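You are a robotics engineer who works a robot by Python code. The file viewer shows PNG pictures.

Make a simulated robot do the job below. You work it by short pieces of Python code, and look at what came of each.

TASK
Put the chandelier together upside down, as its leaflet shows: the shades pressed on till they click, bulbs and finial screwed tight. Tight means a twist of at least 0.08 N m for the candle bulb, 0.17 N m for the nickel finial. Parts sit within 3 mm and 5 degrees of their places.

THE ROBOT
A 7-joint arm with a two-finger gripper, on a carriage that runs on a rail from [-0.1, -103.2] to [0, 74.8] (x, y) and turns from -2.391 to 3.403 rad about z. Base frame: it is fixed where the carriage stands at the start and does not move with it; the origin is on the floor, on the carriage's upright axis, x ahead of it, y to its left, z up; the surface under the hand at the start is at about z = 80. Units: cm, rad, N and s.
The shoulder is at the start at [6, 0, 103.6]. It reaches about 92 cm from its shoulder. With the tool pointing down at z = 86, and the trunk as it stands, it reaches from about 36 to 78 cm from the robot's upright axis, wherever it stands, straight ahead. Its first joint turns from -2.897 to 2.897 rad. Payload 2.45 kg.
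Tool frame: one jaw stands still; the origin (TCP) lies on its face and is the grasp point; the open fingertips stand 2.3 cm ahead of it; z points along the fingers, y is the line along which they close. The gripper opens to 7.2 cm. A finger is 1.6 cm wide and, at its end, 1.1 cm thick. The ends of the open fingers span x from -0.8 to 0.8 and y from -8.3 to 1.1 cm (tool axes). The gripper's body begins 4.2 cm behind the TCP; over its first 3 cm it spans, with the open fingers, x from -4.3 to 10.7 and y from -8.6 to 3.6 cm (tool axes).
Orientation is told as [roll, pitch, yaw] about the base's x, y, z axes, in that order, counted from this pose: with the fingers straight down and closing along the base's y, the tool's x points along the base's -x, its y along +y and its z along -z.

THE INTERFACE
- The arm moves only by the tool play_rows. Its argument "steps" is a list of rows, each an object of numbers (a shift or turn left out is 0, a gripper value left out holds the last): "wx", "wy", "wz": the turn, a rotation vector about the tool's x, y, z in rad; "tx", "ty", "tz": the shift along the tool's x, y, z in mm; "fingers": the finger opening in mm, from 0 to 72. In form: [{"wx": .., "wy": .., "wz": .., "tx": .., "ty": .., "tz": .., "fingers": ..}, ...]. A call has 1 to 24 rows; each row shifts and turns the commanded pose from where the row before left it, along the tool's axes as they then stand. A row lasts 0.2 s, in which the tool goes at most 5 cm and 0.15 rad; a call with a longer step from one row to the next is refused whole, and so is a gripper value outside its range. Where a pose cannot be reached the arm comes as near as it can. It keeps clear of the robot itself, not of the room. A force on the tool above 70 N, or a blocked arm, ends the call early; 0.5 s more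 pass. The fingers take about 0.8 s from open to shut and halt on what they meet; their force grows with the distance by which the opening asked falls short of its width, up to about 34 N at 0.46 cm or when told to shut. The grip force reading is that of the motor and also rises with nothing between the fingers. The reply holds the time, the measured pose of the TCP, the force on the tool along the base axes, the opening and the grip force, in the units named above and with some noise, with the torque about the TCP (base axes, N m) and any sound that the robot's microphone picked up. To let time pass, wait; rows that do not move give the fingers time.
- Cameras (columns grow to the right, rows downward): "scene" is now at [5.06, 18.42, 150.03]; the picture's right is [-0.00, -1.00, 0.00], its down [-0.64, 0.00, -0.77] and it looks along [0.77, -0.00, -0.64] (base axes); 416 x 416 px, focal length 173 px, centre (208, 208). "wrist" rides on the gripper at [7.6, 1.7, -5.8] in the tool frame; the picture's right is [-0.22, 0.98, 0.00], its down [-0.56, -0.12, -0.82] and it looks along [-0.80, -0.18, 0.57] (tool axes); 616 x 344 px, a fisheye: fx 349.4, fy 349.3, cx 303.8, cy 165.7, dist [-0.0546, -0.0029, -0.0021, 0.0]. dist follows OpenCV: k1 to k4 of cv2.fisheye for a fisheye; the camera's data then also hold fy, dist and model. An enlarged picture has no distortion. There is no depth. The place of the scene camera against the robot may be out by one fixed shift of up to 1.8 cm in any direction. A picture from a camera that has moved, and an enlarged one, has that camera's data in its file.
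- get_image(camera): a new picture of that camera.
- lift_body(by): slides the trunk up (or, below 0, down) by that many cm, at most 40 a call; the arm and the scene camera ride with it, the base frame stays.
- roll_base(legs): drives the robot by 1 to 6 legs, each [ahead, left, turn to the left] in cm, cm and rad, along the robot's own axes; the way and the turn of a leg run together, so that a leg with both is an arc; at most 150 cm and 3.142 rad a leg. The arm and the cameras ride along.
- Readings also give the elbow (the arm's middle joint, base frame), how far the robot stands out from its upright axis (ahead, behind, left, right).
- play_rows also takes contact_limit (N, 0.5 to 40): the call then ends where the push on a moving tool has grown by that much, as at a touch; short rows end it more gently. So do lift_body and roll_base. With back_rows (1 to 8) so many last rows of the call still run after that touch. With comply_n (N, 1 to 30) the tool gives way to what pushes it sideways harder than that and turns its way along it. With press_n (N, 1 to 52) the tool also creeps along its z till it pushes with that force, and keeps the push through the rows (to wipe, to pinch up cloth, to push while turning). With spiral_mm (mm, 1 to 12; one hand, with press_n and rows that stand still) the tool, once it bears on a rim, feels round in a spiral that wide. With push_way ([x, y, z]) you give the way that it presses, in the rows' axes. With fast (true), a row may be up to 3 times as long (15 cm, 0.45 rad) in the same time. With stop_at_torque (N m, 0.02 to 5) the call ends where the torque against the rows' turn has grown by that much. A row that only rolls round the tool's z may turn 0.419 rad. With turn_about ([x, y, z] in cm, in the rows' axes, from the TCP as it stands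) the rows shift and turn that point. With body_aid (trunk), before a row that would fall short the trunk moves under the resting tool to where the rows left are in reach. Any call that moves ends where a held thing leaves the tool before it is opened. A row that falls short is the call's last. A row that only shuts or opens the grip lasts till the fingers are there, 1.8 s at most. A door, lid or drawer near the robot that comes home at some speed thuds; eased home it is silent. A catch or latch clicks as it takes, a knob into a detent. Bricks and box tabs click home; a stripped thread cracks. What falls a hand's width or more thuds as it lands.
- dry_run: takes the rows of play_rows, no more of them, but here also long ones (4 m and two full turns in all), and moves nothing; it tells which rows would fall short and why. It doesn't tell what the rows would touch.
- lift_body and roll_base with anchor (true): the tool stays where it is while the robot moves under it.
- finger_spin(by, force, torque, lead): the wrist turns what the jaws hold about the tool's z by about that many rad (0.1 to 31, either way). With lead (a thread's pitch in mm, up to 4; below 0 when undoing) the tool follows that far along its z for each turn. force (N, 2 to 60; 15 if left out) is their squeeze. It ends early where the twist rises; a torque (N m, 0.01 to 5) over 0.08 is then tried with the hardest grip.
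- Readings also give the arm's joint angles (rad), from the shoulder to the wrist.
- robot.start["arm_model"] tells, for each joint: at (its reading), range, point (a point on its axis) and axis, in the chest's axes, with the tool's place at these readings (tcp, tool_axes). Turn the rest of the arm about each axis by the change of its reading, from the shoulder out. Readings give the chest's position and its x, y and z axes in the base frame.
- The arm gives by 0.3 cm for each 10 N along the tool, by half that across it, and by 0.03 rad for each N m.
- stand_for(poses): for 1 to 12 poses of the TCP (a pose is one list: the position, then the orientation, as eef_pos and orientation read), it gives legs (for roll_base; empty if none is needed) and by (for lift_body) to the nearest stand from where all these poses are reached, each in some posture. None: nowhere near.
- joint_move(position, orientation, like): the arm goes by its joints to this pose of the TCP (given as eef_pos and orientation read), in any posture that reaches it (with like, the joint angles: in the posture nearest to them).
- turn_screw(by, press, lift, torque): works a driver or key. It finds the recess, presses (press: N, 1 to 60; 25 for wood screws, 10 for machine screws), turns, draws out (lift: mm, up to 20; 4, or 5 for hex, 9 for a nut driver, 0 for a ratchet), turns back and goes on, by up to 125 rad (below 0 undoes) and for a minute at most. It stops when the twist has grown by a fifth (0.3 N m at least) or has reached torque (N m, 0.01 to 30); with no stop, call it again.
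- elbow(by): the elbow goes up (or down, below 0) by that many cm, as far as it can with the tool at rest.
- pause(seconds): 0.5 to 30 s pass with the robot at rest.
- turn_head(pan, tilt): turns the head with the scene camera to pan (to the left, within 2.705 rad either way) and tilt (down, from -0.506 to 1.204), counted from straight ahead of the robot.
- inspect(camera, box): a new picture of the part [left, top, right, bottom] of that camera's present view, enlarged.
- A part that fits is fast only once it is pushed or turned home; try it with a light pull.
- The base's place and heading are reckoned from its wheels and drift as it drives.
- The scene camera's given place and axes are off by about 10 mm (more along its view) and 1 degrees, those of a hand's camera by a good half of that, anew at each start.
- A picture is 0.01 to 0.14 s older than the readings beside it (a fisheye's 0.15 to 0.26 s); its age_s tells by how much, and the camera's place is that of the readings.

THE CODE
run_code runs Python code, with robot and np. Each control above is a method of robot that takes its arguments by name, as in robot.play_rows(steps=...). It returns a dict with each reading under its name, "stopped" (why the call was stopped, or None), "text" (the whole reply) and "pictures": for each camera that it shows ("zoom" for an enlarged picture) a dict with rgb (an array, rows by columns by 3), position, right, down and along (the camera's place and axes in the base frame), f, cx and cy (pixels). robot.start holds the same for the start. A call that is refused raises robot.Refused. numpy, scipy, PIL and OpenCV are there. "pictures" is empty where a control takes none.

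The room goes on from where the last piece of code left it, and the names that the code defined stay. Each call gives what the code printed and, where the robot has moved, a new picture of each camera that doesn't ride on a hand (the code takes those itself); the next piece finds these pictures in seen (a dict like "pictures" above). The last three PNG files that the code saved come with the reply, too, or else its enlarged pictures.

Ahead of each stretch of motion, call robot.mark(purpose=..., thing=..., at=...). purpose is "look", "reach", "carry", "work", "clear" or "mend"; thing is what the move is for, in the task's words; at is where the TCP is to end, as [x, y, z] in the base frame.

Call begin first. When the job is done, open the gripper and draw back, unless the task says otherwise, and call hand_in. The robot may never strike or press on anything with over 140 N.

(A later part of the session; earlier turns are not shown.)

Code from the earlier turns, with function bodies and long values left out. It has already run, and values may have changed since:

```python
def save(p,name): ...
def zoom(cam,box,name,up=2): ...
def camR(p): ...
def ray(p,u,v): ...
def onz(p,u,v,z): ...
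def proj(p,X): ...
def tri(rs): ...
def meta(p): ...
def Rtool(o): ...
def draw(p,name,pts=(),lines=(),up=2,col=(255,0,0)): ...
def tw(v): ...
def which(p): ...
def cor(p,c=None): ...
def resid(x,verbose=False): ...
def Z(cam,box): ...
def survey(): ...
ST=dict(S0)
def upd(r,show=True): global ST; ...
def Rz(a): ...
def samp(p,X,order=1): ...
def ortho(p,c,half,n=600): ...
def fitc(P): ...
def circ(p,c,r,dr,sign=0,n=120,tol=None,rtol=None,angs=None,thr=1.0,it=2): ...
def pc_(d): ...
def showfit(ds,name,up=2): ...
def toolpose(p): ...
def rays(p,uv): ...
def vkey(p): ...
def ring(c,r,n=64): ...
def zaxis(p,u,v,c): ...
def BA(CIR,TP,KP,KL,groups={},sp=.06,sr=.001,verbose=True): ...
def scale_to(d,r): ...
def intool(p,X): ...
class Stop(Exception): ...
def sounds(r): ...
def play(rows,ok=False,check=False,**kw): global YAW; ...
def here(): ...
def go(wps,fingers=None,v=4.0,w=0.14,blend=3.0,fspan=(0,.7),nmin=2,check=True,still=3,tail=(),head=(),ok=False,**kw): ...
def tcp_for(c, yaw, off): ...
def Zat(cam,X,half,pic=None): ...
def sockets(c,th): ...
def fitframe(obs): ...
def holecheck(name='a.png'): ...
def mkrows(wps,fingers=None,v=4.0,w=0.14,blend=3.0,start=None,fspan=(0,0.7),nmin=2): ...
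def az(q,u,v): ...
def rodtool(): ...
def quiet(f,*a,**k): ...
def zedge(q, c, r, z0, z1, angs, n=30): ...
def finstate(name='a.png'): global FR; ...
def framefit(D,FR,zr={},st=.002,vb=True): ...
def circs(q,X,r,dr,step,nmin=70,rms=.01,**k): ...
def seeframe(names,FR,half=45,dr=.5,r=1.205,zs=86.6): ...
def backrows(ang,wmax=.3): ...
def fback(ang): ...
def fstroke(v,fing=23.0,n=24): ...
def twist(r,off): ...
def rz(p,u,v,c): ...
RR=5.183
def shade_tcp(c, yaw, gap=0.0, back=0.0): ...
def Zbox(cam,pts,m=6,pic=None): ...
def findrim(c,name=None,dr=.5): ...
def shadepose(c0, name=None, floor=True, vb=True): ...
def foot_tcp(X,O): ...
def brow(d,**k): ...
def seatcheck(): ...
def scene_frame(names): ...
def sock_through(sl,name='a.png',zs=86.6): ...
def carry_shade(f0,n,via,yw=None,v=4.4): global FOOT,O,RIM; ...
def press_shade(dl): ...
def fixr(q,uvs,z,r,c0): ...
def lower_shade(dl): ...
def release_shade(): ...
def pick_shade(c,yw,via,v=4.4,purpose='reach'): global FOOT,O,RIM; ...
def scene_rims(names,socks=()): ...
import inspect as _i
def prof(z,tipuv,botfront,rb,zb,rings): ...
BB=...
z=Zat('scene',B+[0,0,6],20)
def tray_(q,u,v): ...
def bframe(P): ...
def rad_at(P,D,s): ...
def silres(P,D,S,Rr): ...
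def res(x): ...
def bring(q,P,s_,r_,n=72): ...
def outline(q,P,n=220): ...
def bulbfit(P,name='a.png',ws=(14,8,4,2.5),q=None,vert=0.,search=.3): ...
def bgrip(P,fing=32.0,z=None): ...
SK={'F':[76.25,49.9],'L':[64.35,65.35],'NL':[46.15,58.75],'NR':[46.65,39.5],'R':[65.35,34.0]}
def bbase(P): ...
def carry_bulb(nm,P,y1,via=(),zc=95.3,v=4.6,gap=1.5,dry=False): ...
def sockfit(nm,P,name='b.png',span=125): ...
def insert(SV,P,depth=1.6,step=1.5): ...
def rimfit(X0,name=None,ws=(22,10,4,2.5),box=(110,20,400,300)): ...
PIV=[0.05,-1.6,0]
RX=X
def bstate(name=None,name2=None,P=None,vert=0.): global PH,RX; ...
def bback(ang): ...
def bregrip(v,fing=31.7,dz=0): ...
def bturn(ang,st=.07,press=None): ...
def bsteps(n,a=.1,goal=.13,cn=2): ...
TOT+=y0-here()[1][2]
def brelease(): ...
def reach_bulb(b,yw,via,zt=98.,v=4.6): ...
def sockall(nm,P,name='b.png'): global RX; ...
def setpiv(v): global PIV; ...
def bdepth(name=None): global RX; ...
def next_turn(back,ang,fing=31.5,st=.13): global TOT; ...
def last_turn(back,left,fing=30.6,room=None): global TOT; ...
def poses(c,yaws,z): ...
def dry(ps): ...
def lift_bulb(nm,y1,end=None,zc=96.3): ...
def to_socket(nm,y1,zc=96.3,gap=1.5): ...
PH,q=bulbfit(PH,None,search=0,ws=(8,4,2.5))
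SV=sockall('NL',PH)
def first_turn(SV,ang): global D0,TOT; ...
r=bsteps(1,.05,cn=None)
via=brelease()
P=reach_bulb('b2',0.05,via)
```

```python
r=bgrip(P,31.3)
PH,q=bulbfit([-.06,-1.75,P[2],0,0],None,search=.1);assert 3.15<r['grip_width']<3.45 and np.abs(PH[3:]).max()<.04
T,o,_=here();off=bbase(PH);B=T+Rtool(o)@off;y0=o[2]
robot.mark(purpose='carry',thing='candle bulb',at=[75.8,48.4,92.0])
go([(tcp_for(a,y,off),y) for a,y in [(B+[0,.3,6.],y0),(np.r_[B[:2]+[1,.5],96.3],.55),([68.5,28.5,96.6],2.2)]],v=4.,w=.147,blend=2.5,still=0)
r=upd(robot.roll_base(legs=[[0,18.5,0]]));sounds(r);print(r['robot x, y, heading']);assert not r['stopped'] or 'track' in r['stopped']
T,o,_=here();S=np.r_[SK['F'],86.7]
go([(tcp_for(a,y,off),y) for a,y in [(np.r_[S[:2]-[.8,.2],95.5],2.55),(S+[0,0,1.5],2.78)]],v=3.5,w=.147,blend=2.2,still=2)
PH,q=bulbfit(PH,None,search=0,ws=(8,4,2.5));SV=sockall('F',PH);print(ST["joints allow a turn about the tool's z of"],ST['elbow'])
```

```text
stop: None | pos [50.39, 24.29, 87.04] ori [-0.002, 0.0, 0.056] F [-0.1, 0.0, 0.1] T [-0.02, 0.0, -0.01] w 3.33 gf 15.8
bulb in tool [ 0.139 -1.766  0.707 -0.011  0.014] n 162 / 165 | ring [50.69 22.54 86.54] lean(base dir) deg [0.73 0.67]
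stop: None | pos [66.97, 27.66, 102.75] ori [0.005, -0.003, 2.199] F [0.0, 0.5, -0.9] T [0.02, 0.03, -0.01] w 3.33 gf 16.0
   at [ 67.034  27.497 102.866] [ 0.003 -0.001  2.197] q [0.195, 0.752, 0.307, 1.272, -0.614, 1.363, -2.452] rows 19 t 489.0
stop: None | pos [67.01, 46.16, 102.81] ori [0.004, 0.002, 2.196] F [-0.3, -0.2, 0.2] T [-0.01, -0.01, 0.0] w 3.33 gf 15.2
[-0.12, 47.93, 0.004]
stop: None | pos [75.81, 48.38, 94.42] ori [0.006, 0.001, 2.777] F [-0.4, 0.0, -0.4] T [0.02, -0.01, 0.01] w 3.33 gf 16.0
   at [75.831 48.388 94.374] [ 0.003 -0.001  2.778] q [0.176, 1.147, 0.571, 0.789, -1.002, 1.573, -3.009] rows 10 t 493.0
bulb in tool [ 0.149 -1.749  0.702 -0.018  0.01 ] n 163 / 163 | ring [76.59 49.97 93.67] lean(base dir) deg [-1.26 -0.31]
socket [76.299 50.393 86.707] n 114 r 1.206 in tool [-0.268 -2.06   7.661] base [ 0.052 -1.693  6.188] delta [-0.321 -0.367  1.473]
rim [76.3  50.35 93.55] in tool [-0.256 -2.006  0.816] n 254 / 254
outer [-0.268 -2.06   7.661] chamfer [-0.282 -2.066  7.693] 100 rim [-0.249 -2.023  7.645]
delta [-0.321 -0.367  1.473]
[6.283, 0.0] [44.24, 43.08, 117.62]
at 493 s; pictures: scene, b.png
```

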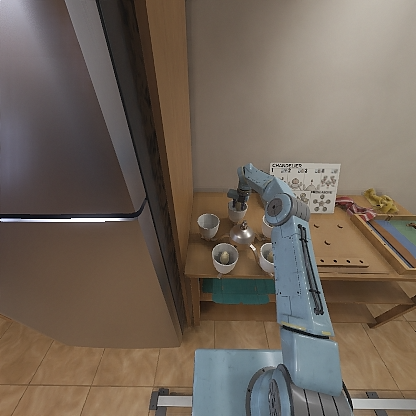

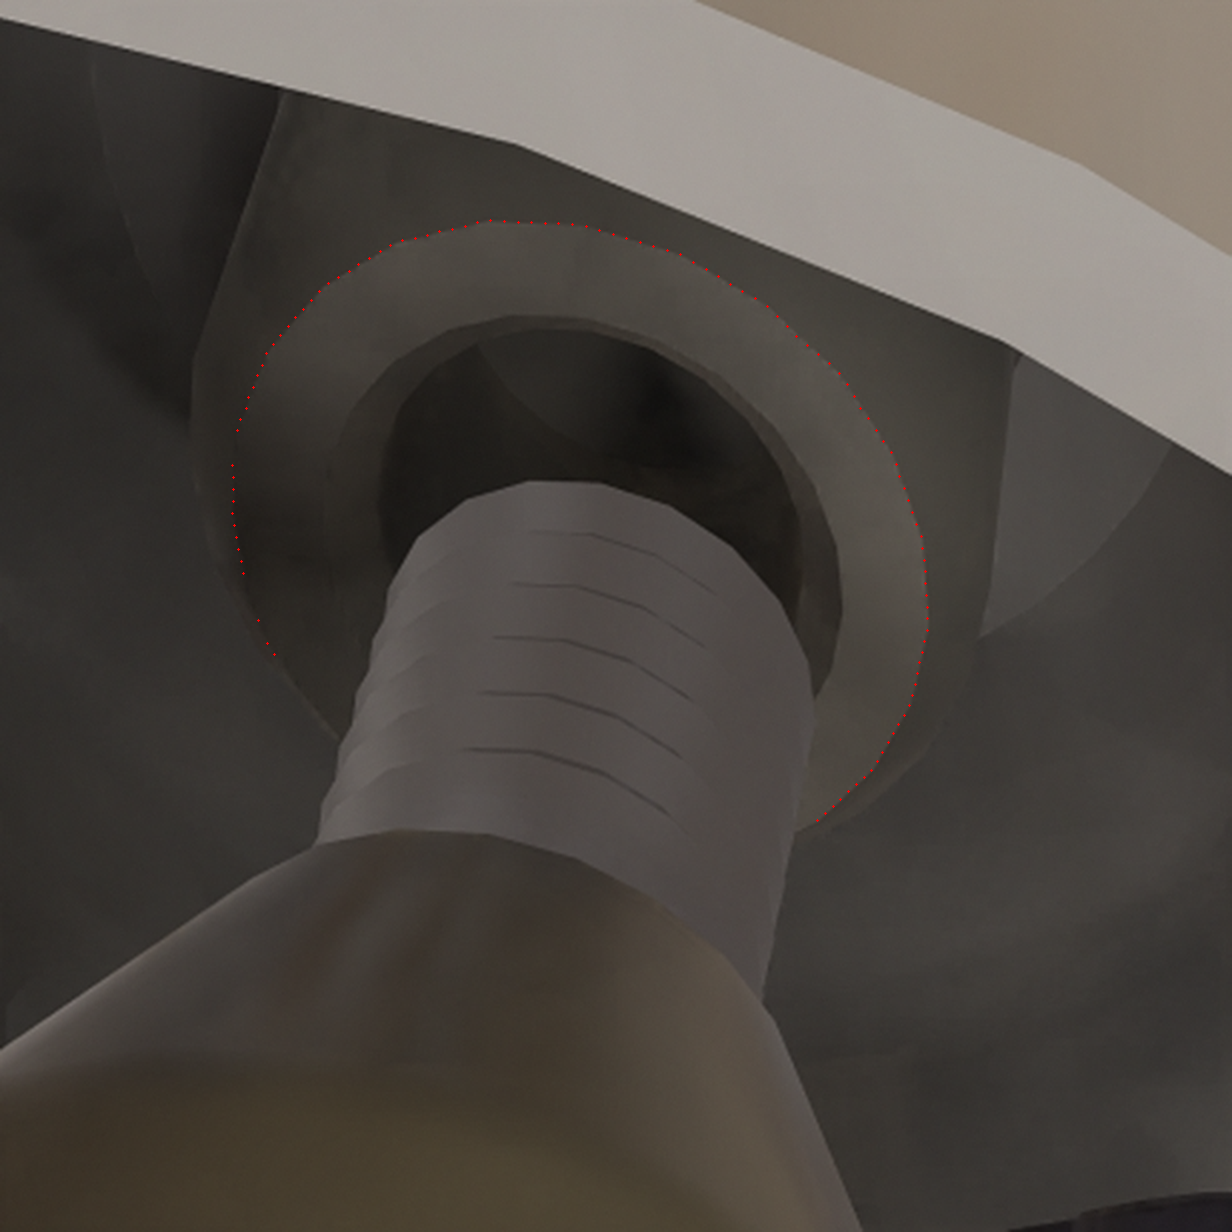

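```python
t=dry([(tcp_for([76.35,50.3,91.9],y,[0,-2.2,0]),y) for y in np.linspace(2.75,-2.3,16)]);print(t);assert 'every row is in reach' in t
D,v=first_turn(SV,5.0)
```

```text
every row is in reach
stop: stopped in row 10: the force on the tool changed by as much as was asked; the commanded pose now lies on the row's line, as far along as the tool got | pos [75.54, 48.88, 92.08] ori [0.006, -0.001, 2.777] F [-0.1, -0.5, -0.1] T [0.02, 0.0, 0.01] w 3.33 gf 15.5
depth in socket 0.8984408262230383
rim [76.33 50.53 93.51] in tool [ 0.139 -1.734 -1.51 ] n 267 / 267
   ring below rim 2.250 (seated 3.07) side 0.015 tilt 0.000 score 0.275 -> 18.3 rad left
stop: None | pos [76.26, 51.98, 91.94] ori [0.002, 0.003, 0.276] F [-4.5, -0.6, -0.6] T [0.04, 0.09, -0.05] w 3.33 gf 15.5
   twist 0.026 q [-0.003, 1.147, 0.171, 0.763, -0.588, 1.475, -0.572] t 499.6
stop: None | pos [77.51, 49.11, 91.89] ori [0.001, -0.005, -2.226] F [2.5, 3.0, 2.9] T [0.06, 0.09, -0.02] w 3.33 gf 15.6
   twist 0.045 q [-0.091, 1.216, -0.26, 0.625, -0.218, 1.578, 1.698] t 503.4
total 5.005568399583456 elbow [45.15, 50.25, 114.26]
rim [76.27 50.35 93.61] in tool [ 0.161 -1.739 -1.731] n 217 / 221
   ring below rim 2.435 (seated 3.07) side 0.000 tilt 0.000 score 0.266 -> 14.1 rad left
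at 503 s; pictures: scene, a.png
```

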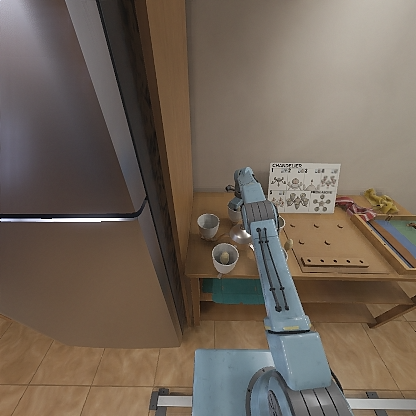

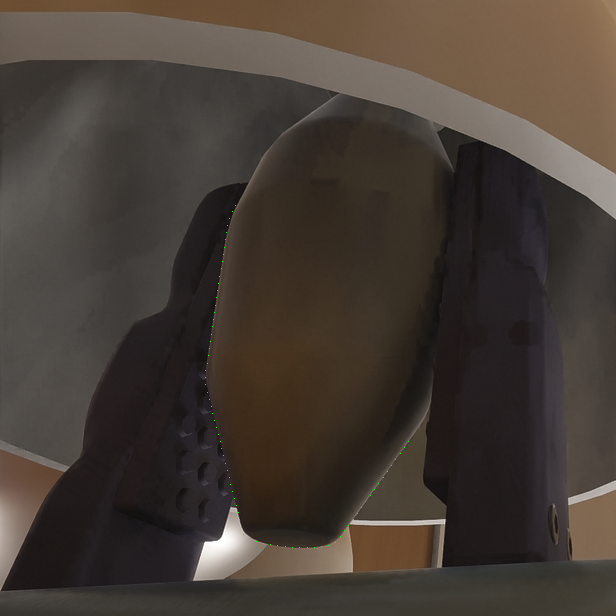

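```python
r=next_turn(4.93,4.95);assert not r['stopped']
r=next_turn(4.95,4.95);D,v=bdepth('a.png')
```

```text
stop: None | pos [77.53, 49.06, 91.88] ori [-0.001, -0.005, -2.23] F [1.6, 0.3, 0.0] T [0.01, -0.05, 0.0] w 4.61 gf 0.0
stop: None | pos [77.96, 48.68, 91.77] ori [0.0, -0.005, -2.221] F [0.7, 0.3, -0.5] T [-0.02, 0.01, 0.03] w 4.61 gf 0.0
stop: None | pos [75.03, 48.34, 91.58] ori [0.002, 0.002, 2.71] F [-0.4, -0.5, -0.6] T [-0.03, -0.01, 0.0] w 4.61 gf 0.1
rim [76.39 50.46 93.53] in tool [ 0.223 -2.423 -1.949] n 190 / 191
   ring below rim 2.470 (seated 3.07) side -0.015 tilt -0.008 score 0.245 -> 13.4 rad left
stop: None | pos [75.6, 48.95, 91.69] ori [0.001, 0.001, 2.708] F [-0.3, -0.9, 1.4] T [0.0, 0.03, 0.02] w 3.32 gf 11.1
stop: None | pos [76.09, 51.92, 91.51] ori [-0.003, 0.003, 0.229] F [-4.7, 0.4, -0.2] T [-0.07, 0.01, -0.05] w 3.32 gf 10.7
   twist 0.025 q [-0.045, 1.14, 0.049, 0.778, -0.468, 1.456, -0.562] t 514.7
stop: None | pos [77.59, 49.31, 91.49] ori [0.0, -0.004, -2.253] F [1.2, 1.9, -0.4] T [-0.04, 0.02, -0.05] w 3.32 gf 10.9
   twist -0.013 q [-0.124, 1.232, -0.387, 0.618, -0.101, 1.593, 1.682] t 518.5
total 9.96737231310766
stop: None | pos [77.68, 49.15, 91.63] ori [0.002, -0.004, -2.255] F [1.3, -1.8, 0.5] T [0.0, 0.0, 0.02] w 4.63 gf 0.0
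stop: None | pos [77.96, 48.96, 91.71] ori [0.0, -0.004, -2.255] F [-1.0, -0.5, -0.4] T [0.01, -0.03, 0.02] w 4.63 gf 0.1
stop: None | pos [75.27, 48.26, 91.77] ori [0.003, 0.001, 2.703] F [-0.1, 0.1, -0.3] T [0.04, 0.01, 0.06] w 4.63 gf 0.2
rim [76.38 50.62 93.54] in tool [-0.013 -2.349 -1.815] n 224 / 225
   ring below rim 2.685 (seated 3.07) side -0.015 tilt -0.008 score 0.245 -> 8.6 rad left
stop: None | pos [75.74, 48.87, 91.62] ori [0.005, 0.003, 2.701] F [0.4, -3.0, 0.4] T [-0.04, 0.01, 0.01] w 3.3 gf 9.1
stop: None | pos [75.97, 51.91, 91.55] ori [-0.002, 0.008, 0.223] F [-2.8, -2.4, -0.5] T [0.04, 0.06, -0.04] w 3.3 gf 9.8
   twist 0.013 q [-0.065, 1.141, -0.009, 0.778, -0.414, 1.457, -0.583] t 529.4
stop: None | pos [77.59, 49.22, 91.29] ori [0.002, 0.0, -2.282] F [3.5, 1.4, -0.4] T [-0.03, -0.09, -0.05] w 3.3 gf 9.4
   twist 0.006 q [-0.141, 1.234, -0.449, 0.632, -0.038, 1.588, 1.689] t 533.4
total 14.951368371222422
rim [76.24 50.37 93.5 ] in tool [-0.102 -1.737 -2.053] n 207 / 209
   ring below rim 2.885 (seated 3.07) side -0.015 tilt 0.000 score 0.264 -> 4.1 rad left
at 533 s; pictures: scene, a.png
```

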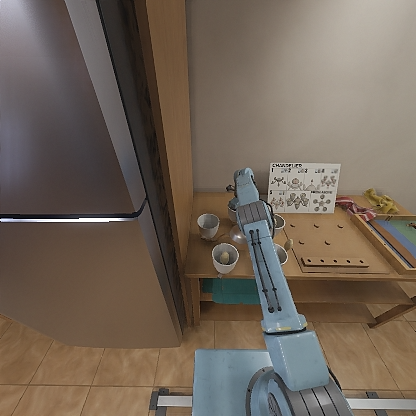

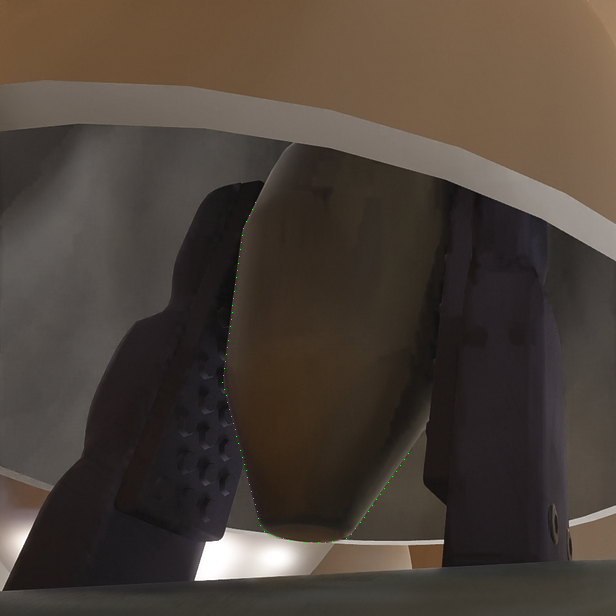

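```python
r=last_turn(4.95,3.95);D,v=bdepth('a.png')
```

```text
stop: None | pos [77.55, 49.13, 91.75] ori [0.003, 0.0, -2.283] F [1.9, 0.0, -0.4] T [-0.01, -0.03, 0.0] w 4.6 gf 0.0
stop: None | pos [77.91, 48.86, 91.63] ori [0.001, 0.0, -2.283] F [0.6, -0.5, -0.5] T [-0.04, 0.01, -0.02] w 4.6 gf 0.1
stop: None | pos [75.13, 48.4, 91.64] ori [0.005, 0.001, 2.667] F [0.7, -0.1, 0.7] T [-0.02, 0.0, 0.03] w 4.6 gf 0.0
rim [76.33 50.58 93.43] in tool [-0.051 -2.345 -1.814] n 226 / 227
   ring below rim 2.900 (seated 3.07) side -0.015 tilt -0.008 score 0.244 -> 3.8 rad left
stop: None | pos [75.47, 48.87, 91.51] ori [0.003, -0.001, 2.667] F [0.1, 2.2, 0.8] T [-0.01, 0.02, -0.01] w 3.33 gf 17.4
stop: None | pos [75.06, 51.22, 91.59] ori [0.006, 0.001, 1.034] F [-1.7, 3.1, -0.1] T [-0.05, -0.06, 0.05] w 3.27 gf 17.3
   twist 0.022 q [-0.003, 1.1, 0.122, 0.874, -0.511, 1.395, -1.325] t 545.2
stop: stopped in row 23: the torque grew by the amount asked; the commanded pose is now the measured one | pos [77.98, 50.67, 91.42] ori [0.001, 0.002, -1.307] F [-1.4, -0.9, -0.3] T [0.0, -0.04, -0.12] w 3.32 gf 16.9
   twist -0.1292648211200372
total 18.925105848417598
0 yaw -1.35 F [-0.5, -0.1, 0.2] Tz 0.27 twist 0.27 t 551.8 None
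total 18.96779795845687 [-0.119, 1.248, -0.325, 0.569, -0.162, 1.611, 0.813]
rim [76.23 50.28 93.7 ] in tool [ 0.008 -1.738 -2.006] n 195 / 198
   ring below rim 3.065 (seated 3.07) side 0.015 tilt 0.008 score 0.263 -> 0.1 rad left
at 552 s; pictures: scene, a.png
```

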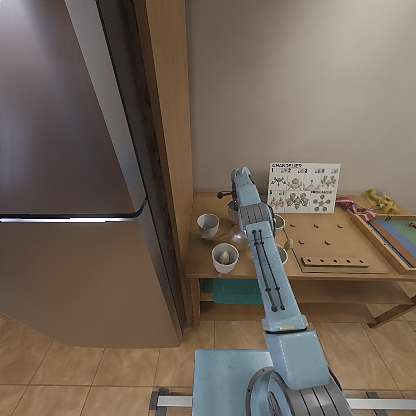

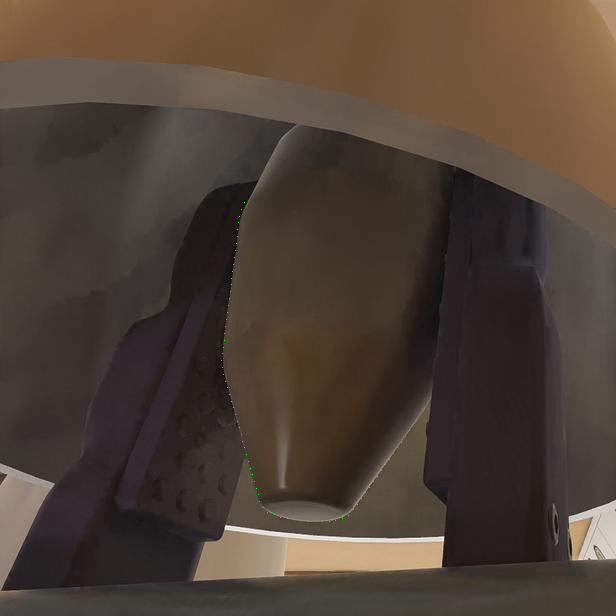

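```python
print([l for l in r['text'].split('\n') if ':' not in l or 'heard' in l])
Tb=np.array([48.85,-8.43,87.1]);Rb=Rtool([0.004,-.006,1.399])
def boxl(x0,x1,y0,y1,zz): return [Tb+Rb@np.array(a) for a in [(x0,y0,zz),(x1,y0,zz),(x1,y1,zz),(x0,y1,zz),(x0,y0,zz)]]
draw(cor(z),'a.png',lines=[boxl(-4.3,-2.2,-1.7,1.7,-4.2),boxl(-4.3,-2.2,-1.7,1.7,-8),boxl(-2.2,2.2,-7.5,2.9,-4.2),boxl(-.8,.8,0,1.1,2.3)])
z1=Zat('scene',np.array([60,30,88]),26);draw(cor(z1),'b.png',pts=[np.array([57.59,27.42,89.6])],lines=[ring(np.array([65.5,34.2,93.45]),RR)])
```

```text
[]
at 552 s; pictures: a.png, b.png
```

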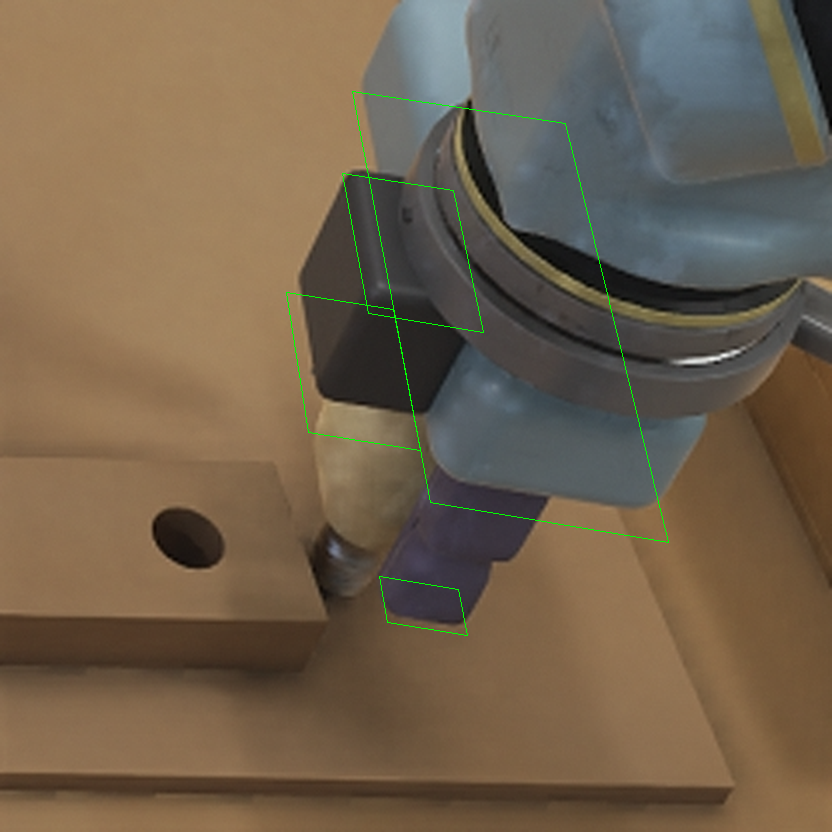

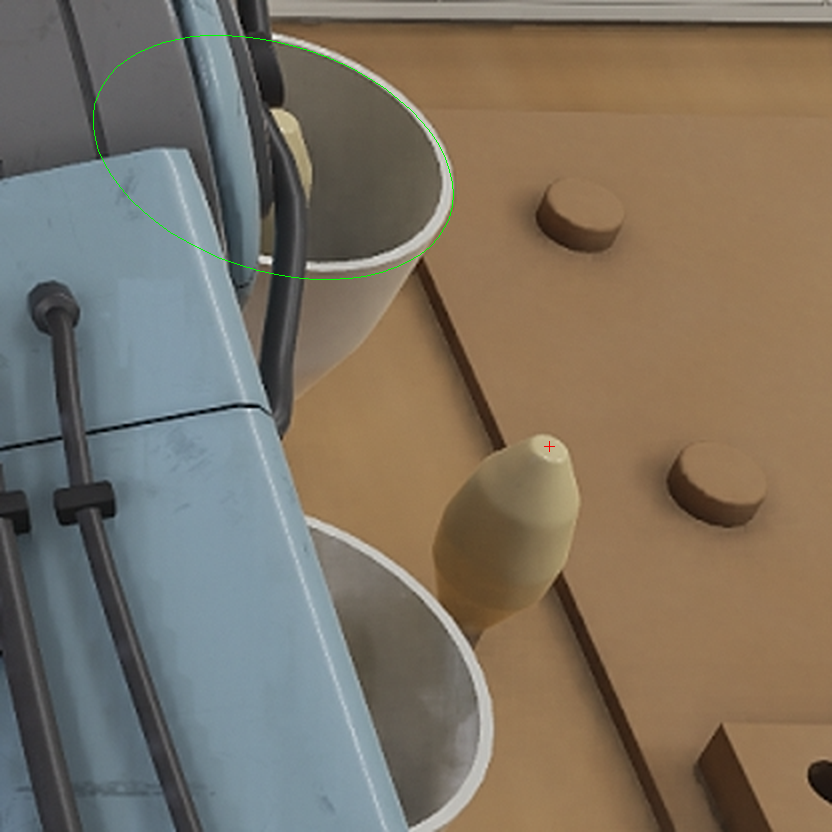

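```python
BB['b1']=[57.55,27.45,80.0]
via=brelease();D,v=bdepth('a.png')
via=[(tcp_for([RX[0],RX[1],94.5],-1.0,[0,-2.25,0]),-1.0),(tcp_for([RX[0],RX[1],99.3],-.55,[0,-2.25,0]),-.55)]
P=reach_bulb('b1',1.12,via,zt=99.3)
```

```text
stop: None | pos [78.05, 50.67, 91.56] ori [0.006, 0.001, -1.358] F [1.4, -0.4, 0.7] T [-0.01, -0.05, -0.04] w 4.7 gf 0.0
stop: None | pos [78.51, 50.74, 91.69] ori [0.004, 0.001, -1.358] F [-0.4, -0.3, 0.2] T [0.02, 0.0, 0.0] w 4.7 gf 0.1
rim [76.34 50.31 93.54] in tool [ 0.064 -2.193 -1.912] n 167 / 171
   ring below rim 3.065 (seated 3.07) side 0.030 tilt 0.016 score 0.225 -> 0.1 rad left
stop: None | pos [54.98, 28.75, 86.51] ori [0.002, -0.003, 1.121] F [0.0, -0.3, 0.3] T [0.02, -0.01, -0.04] w 5.62 gf 0.0
stop: None | pos [54.98, 28.73, 86.54] ori [0.002, -0.001, 1.121] F [0.9, 0.2, 0.1] T [-0.02, 0.01, -0.01] w 5.62 gf 0.0
   at [55.032 28.86  86.624] [-0.    -0.     1.121] q [0.475, 0.791, 0.154, 1.773, -0.37, 0.688, -1.501] rows 25 t 558.2
bulb in tool [-0.079 -2.727  0.94  -0.012 -0.012] n 214 / 218 | ring [57.52 27.75 85.68] lean(base dir) deg [0.97 0.35]
at 558 s; pictures: scene, a.png, b.png
```

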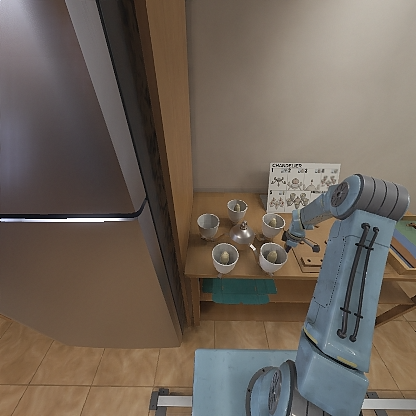

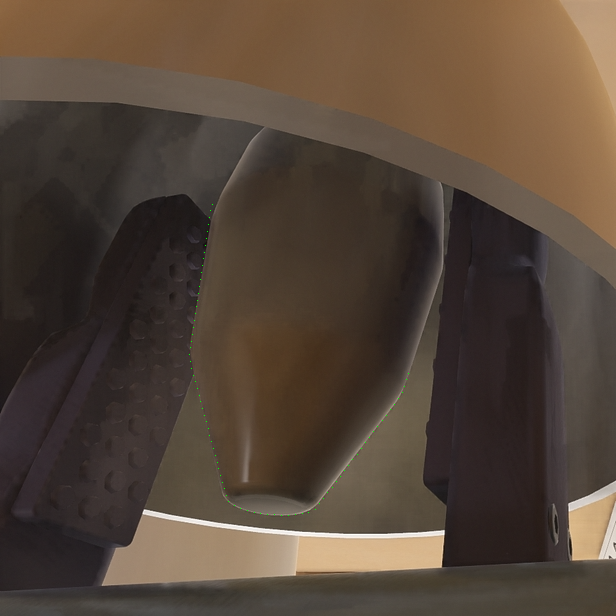

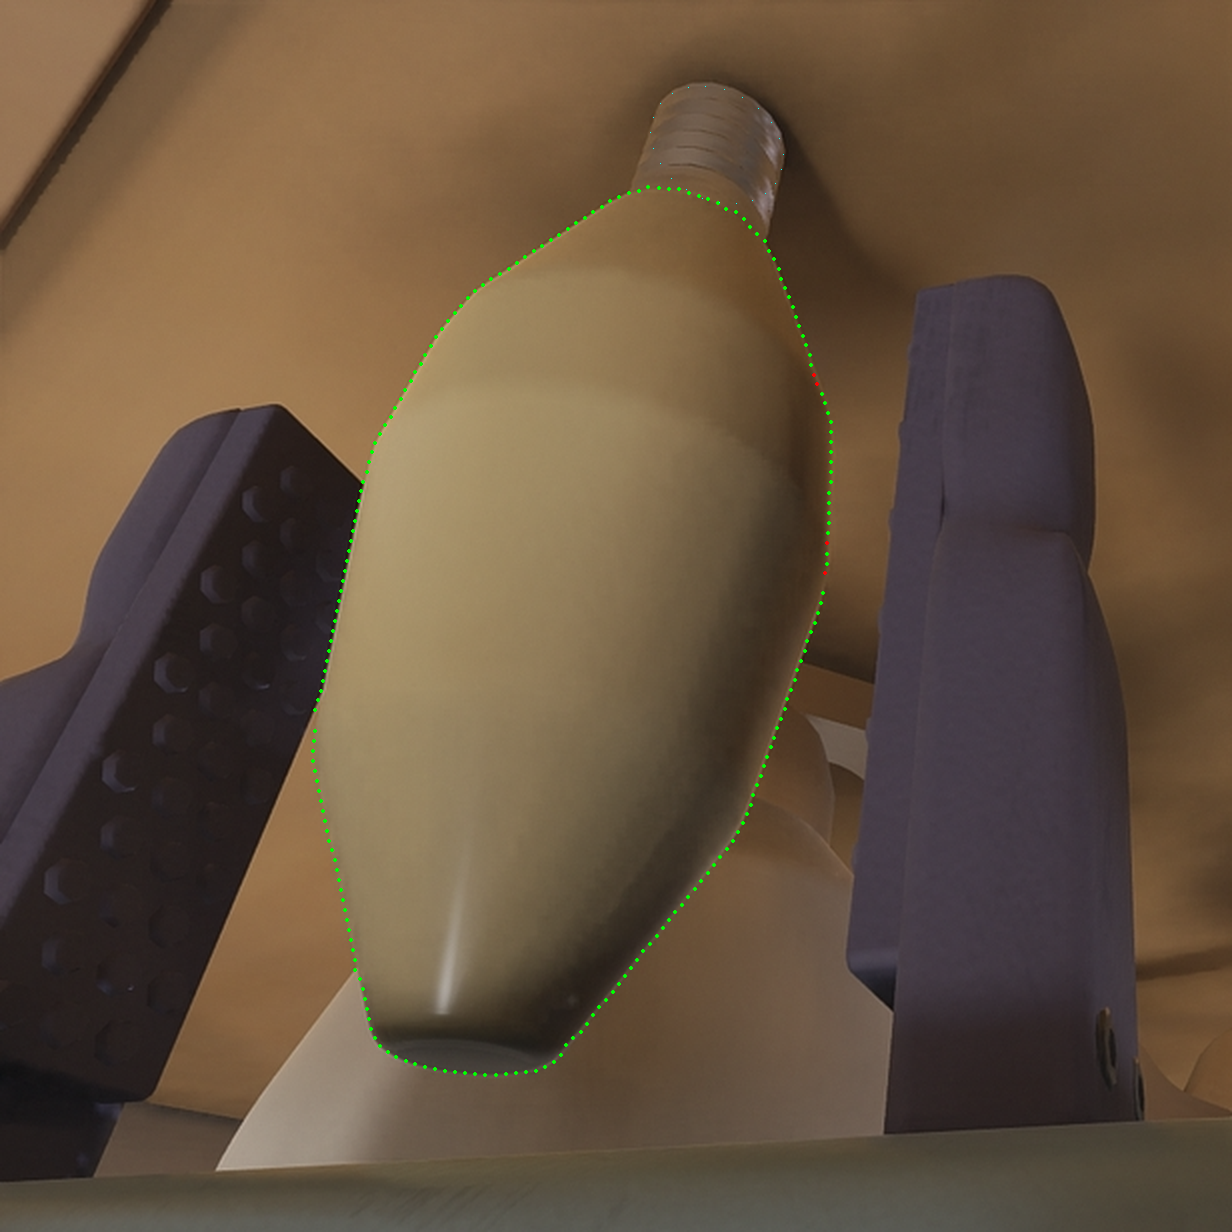

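```python
zz=Z('scene',[175,180,295,290]);draw(cor(zz),'a.png',up=3,lines=[[[45,75.5,80],[100,75.5,80]],ring(np.r_[SK['L'],93.45],RR)],pts=[np.array([60,49.7,98.4])])
t=dry([(tcp_for([57.5,27.7,104],1.12,[0,-1.75,0]),1.12),(tcp_for([64.5,65.6,104],3.,[0,-1.75,0]),3.)]+[(tcp_for([64.5,65.6,91.9],y,[0,-2.2,0]),y) for y in [3.2,3.3,3.4,3.5,3.6,3.7]]);print(t)
```

```text
would fall short: row 7, 8 (row 7: joint 7 at its end (1 is at the shoulder); short by 0.3 cm and 0.122 rad; another posture of the arm reaches the last pose; with body_aid the robot looks for a place from which the rows are in reach)
at 558 s; pictures: scene, a.png
```

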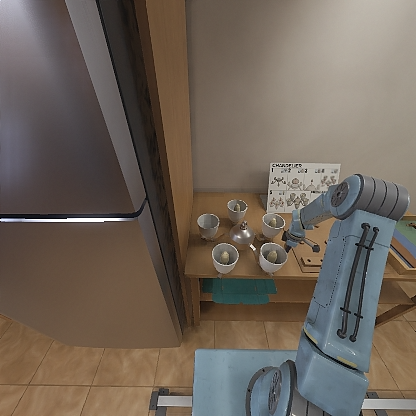

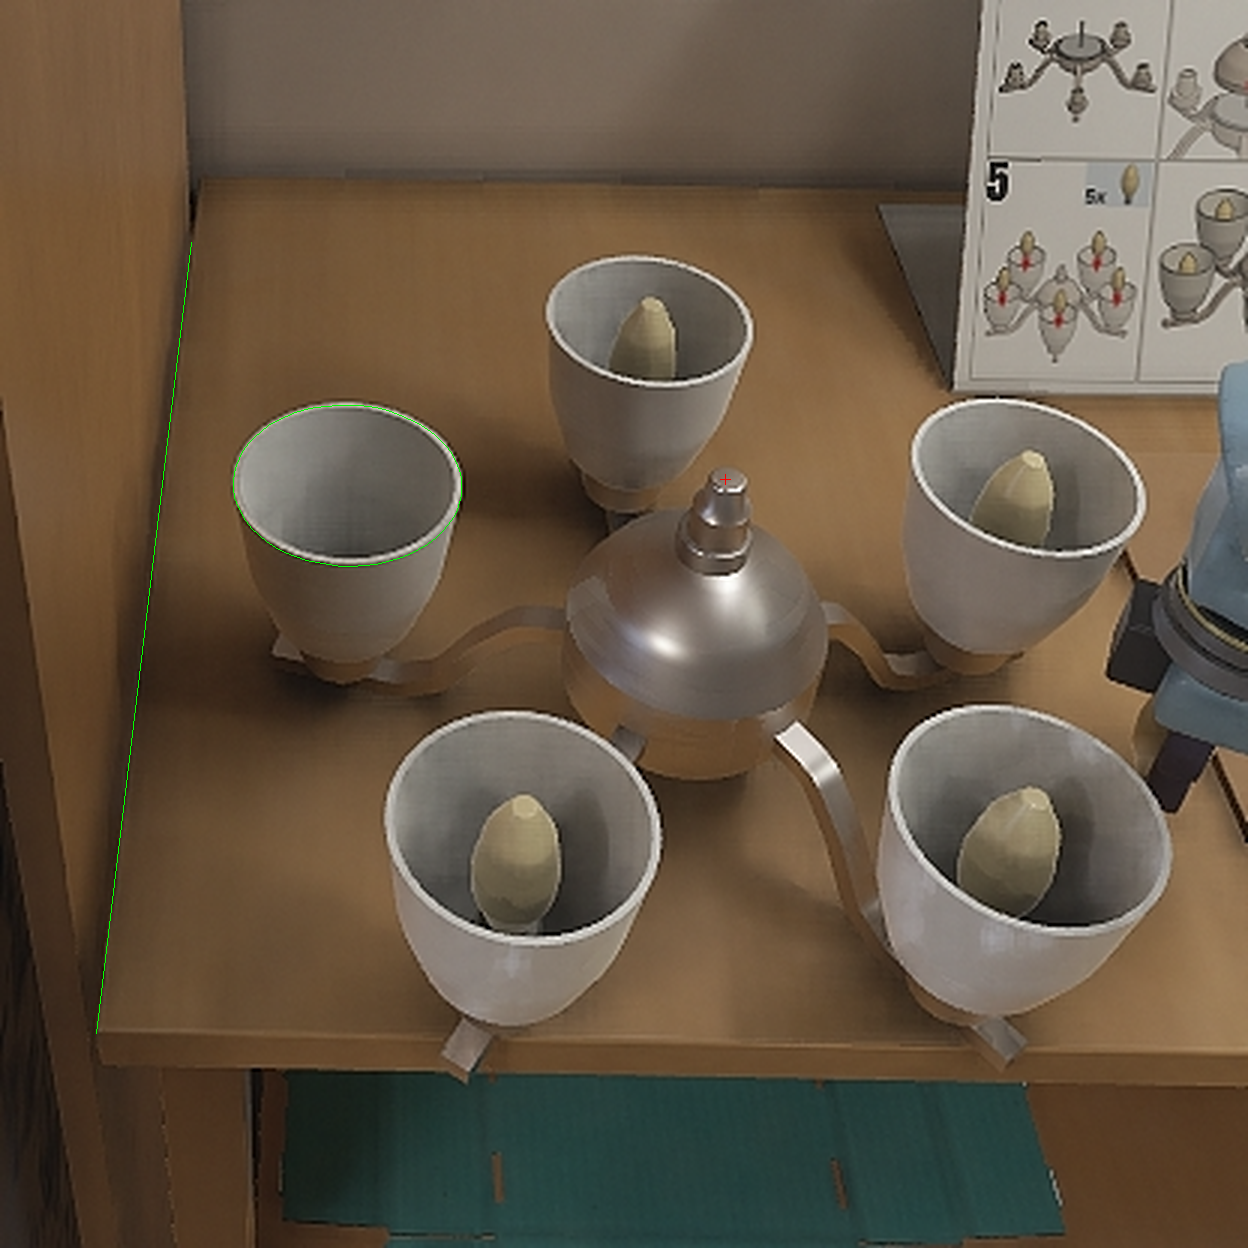

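```python
T,o,_=here();Tb=T;Rb=Rtool(o)
zc=Zat('scene',T+Rb@[4,0,-7],26);draw(cor(zc),'a.png',up=3,lines=[boxl(-4.3,10.7,-8.6,3.6,-7.2),boxl(6,10.7,0,3.6,-4.2)],pts=[T+Rb@[7.6,1.7,-5.8]])
zw=Z('scene',[170,265,200,295]);draw(cor(zw),'b.png',up=2,lines=[[[44,y,90],[44,y,70]] for y in (75.5,76.5,77.5)])
zw2=Z('scene',[182,180,202,200]);draw(cor(zw2),'c.png',up=2)
```

```text
at 558 s; pictures: a.png, b.png, c.png
```

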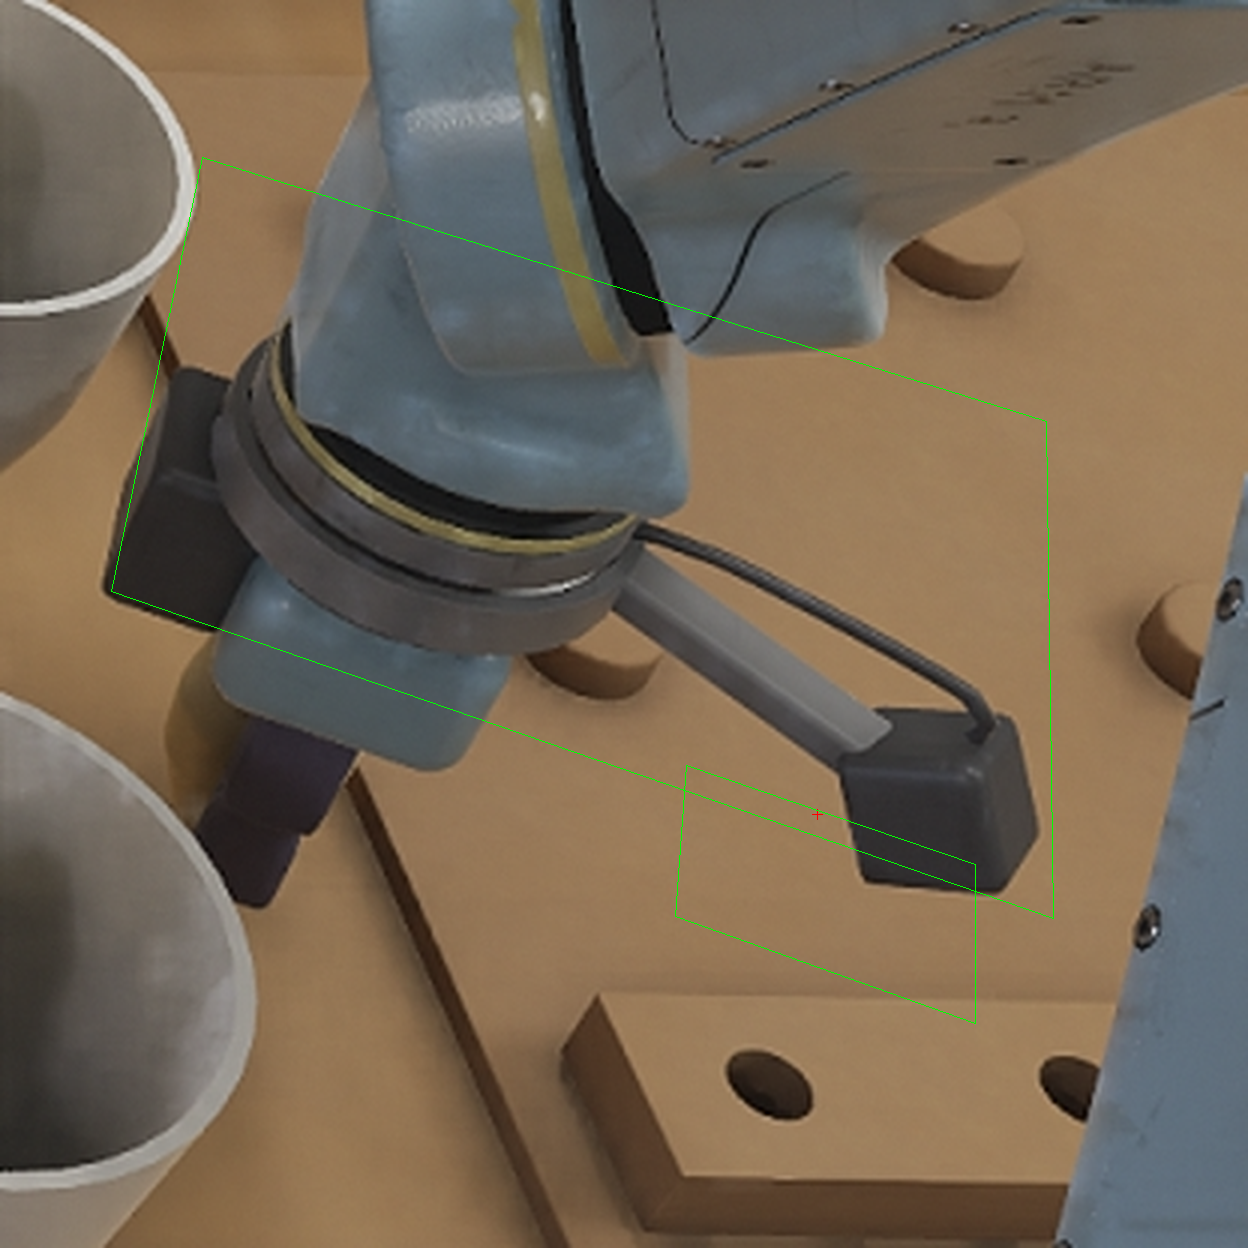

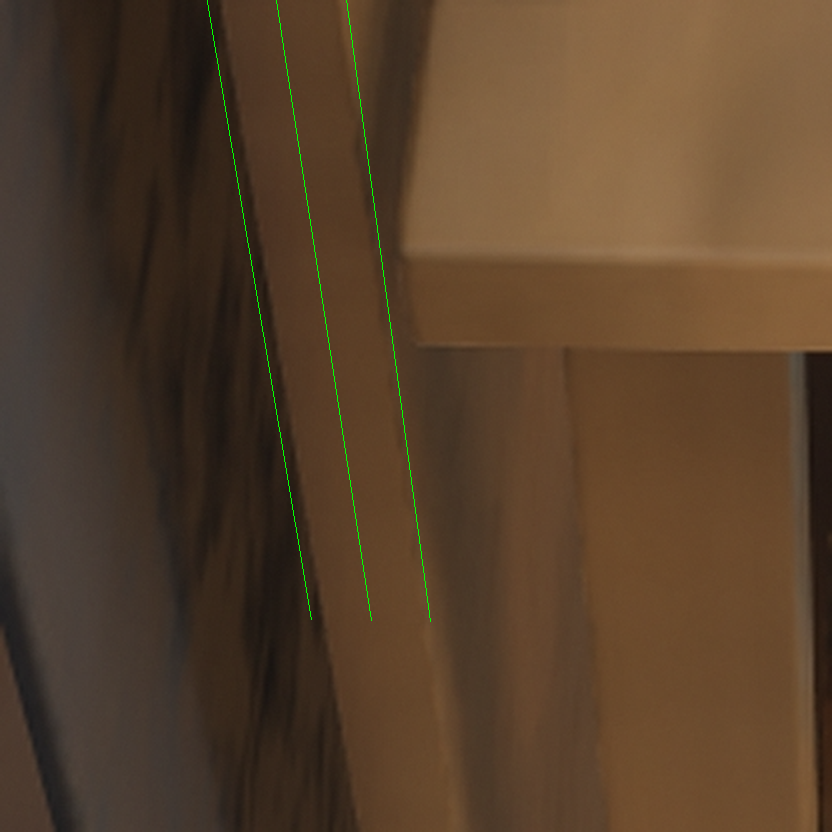

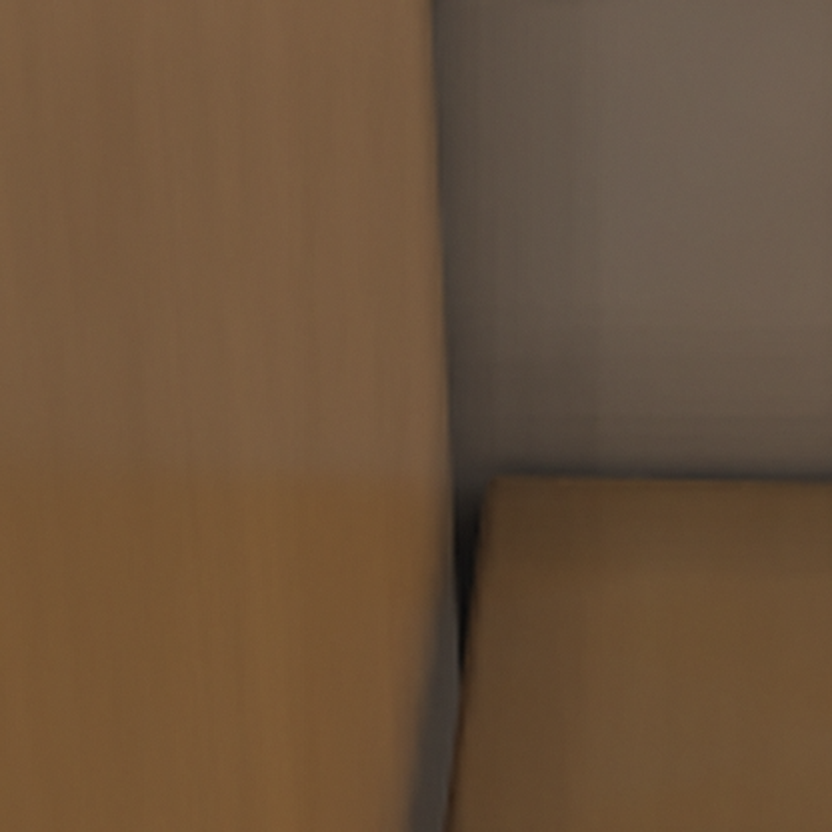

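```python
r=bgrip(P,31.3)
PH,q=bulbfit([-.06,-1.75,P[2],0,0],None,search=.1);assert 3.15<r['grip_width']<3.45 and np.abs(PH[3:]).max()<.04
SK['L']=[64.45,65.65]
T,o,_=here();off=bbase(PH);B=T+Rtool(o)@off;y0=o[2];S=np.r_[SK['L'],86.7]
robot.mark(purpose='carry',thing='candle bulb',at=[64.9,63.9,92.2])
go([(tcp_for(a,y,off),y) for a,y in [(B+[-.2,-.2,7.],y0),(np.r_[B[:2],96.5],1.35),([60.6,44,101.5],2.1),([62.6,55,101.5],2.65),(np.r_[S[:2],98.],3.2),(S+[0,0,1.5],3.42)]],v=4.5,w=.147,blend=3.,still=2)
PH,q=bulbfit(PH,None,search=0,ws=(8,4,2.5));SV=sockall('L',PH);print(ST["joints allow a turn about the tool's z of"],ST['elbow'])
```

```text
stop: None | pos [55.93, 28.48, 86.58] ori [0.001, -0.001, 1.123] F [-0.1, 0.0, 0.0] T [-0.03, 0.02, 0.01] w 3.31 gf 15.6
bulb in tool [ 0.113 -1.748  1.005 -0.013  0.014] n 157 / 159 | ring [57.49 27.67 85.76] lean(base dir) deg [-0.37  1.06]
stop: None | pos [64.77, 63.71, 94.66] ori [0.001, -0.004, -2.861] F [-0.2, 0.5, -0.1] T [-0.04, 0.02, 0.01] w 3.31 gf 15.2
   at [64.655 63.691 94.74 ] [-0.001 -0.002  3.421] q [0.188, 0.995, 0.878, 1.367, -1.169, 1.356, -3.014] rows 23 t 564.5
bulb in tool [ 0.121 -1.738  0.992 -0.015  0.011] n 162 / 164 | ring [64.29 65.4  93.75] lean(base dir) deg [-0.79 -0.81]
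socket [64.149 65.602 86.813] n 111 r 1.215 in tool [ 0.06  -1.967  7.929] base [ 0.04  -1.678  6.479] delta [ 0.02  -0.289  1.45 ]
rim [64.16 65.57 93.68] in tool [ 0.05  -1.943  1.067] n 216 / 217
outer [ 0.06  -1.967  7.929] chamfer [ 0.077 -1.956  7.893] 113 rim [ 0.066 -1.936  7.897]
delta [ 0.026 -0.278  1.418]
[6.283, 0.0] [41.22, 43.76, 123.59]
at 565 s; pictures: scene, b.png
```

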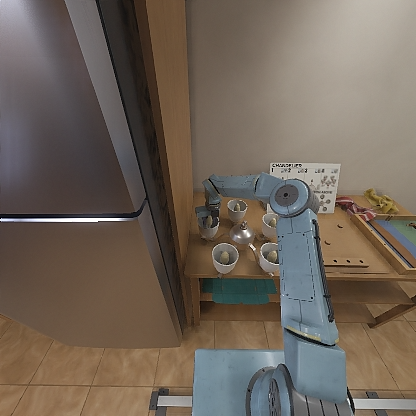

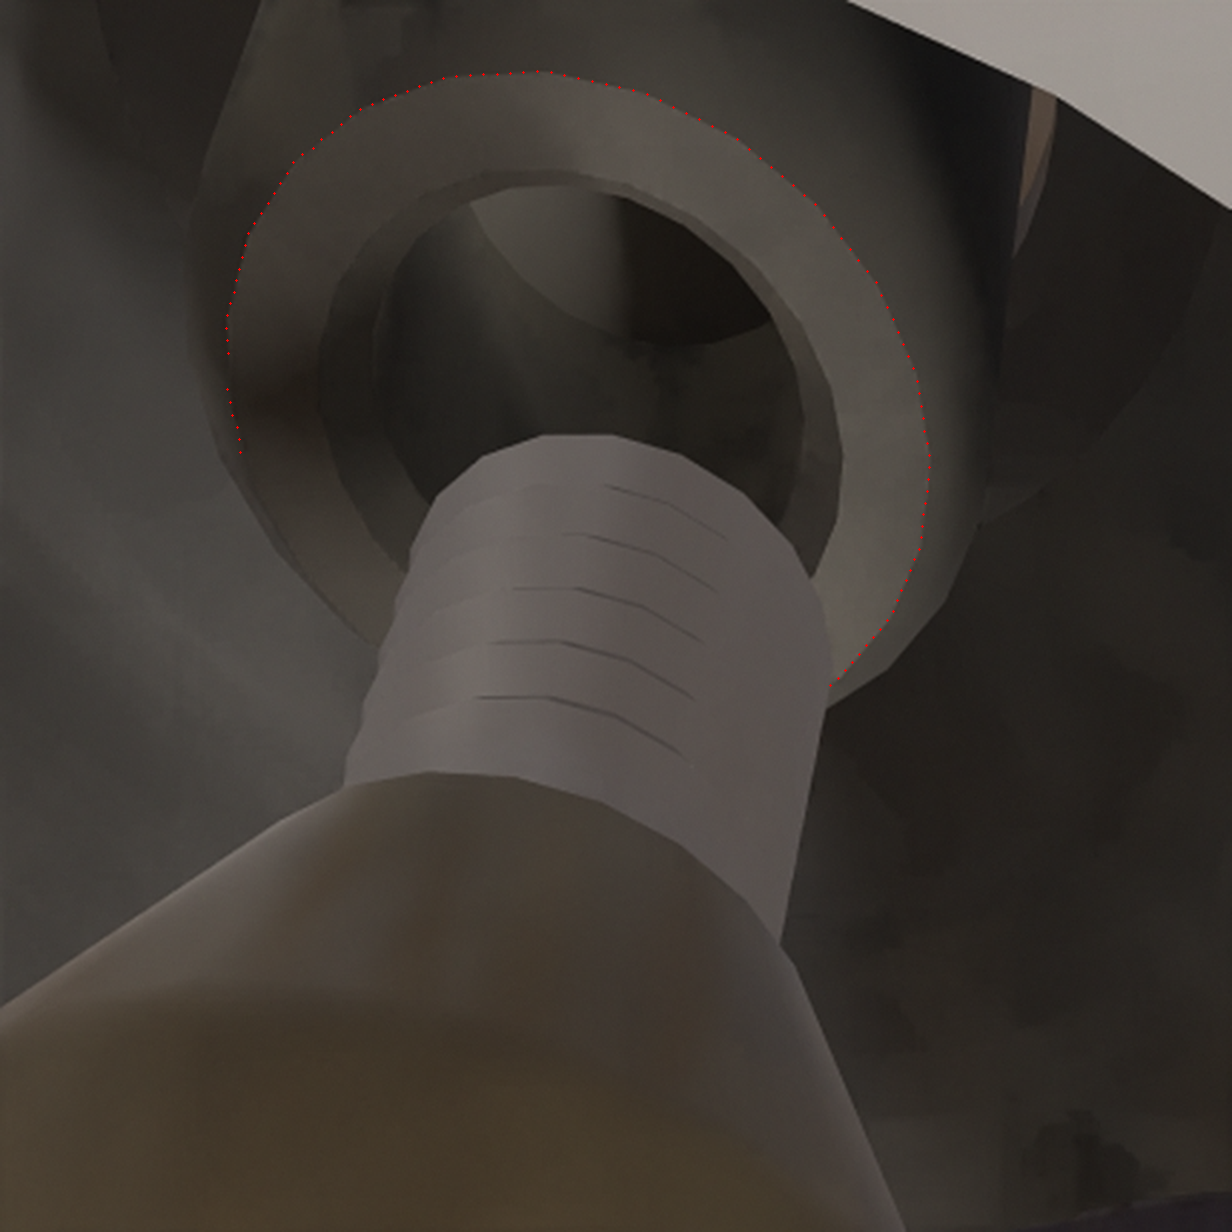

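```python
D,v=first_turn(SV,3.55)
T,o,_=here();zc=Zat('scene',T+[-3,3,8],28);draw(cor(zc),'b.png',up=2,lines=[[[55,75.8,90],[55,75.8,105]]])
```

```text
stop: stopped in row 10: the force on the tool changed by as much as was asked; the commanded pose now lies on the row's line, as far along as the tool got | pos [64.79, 63.96, 92.24] ori [0.002, -0.007, -2.863] F [-2.7, -3.1, 1.3] T [-0.04, -0.01, 0.06] w 3.31 gf 15.7
depth in socket 0.9335462449460907
rim [64.3  65.64 93.62] in tool [ 0.046 -1.742 -1.233] n 237 / 237
   ring below rim 2.235 (seated 3.07) side 0.015 tilt 0.008 score 0.268 -> 18.6 rad left
stop: None | pos [64.78, 67.37, 92.09] ori [0.002, 0.004, -0.135] F [-0.3, -1.1, 1.9] T [0.0, 0.0, 0.01] w 3.31 gf 15.8
   twist 0.01 q [-0.208, 0.89, 0.202, 1.328, -0.49, 1.105, 0.286] t 572.3
total 3.5554142437436034 elbow [38.99, 55.26, 126.24]
rim [64.43 65.53 93.55] in tool [ 0.074 -1.788 -1.362] n 234 / 235
   ring below rim 2.385 (seated 3.07) side -0.015 tilt 0.000 score 0.268 -> 15.3 rad left
at 572 s; pictures: scene, a.png, b.png
```

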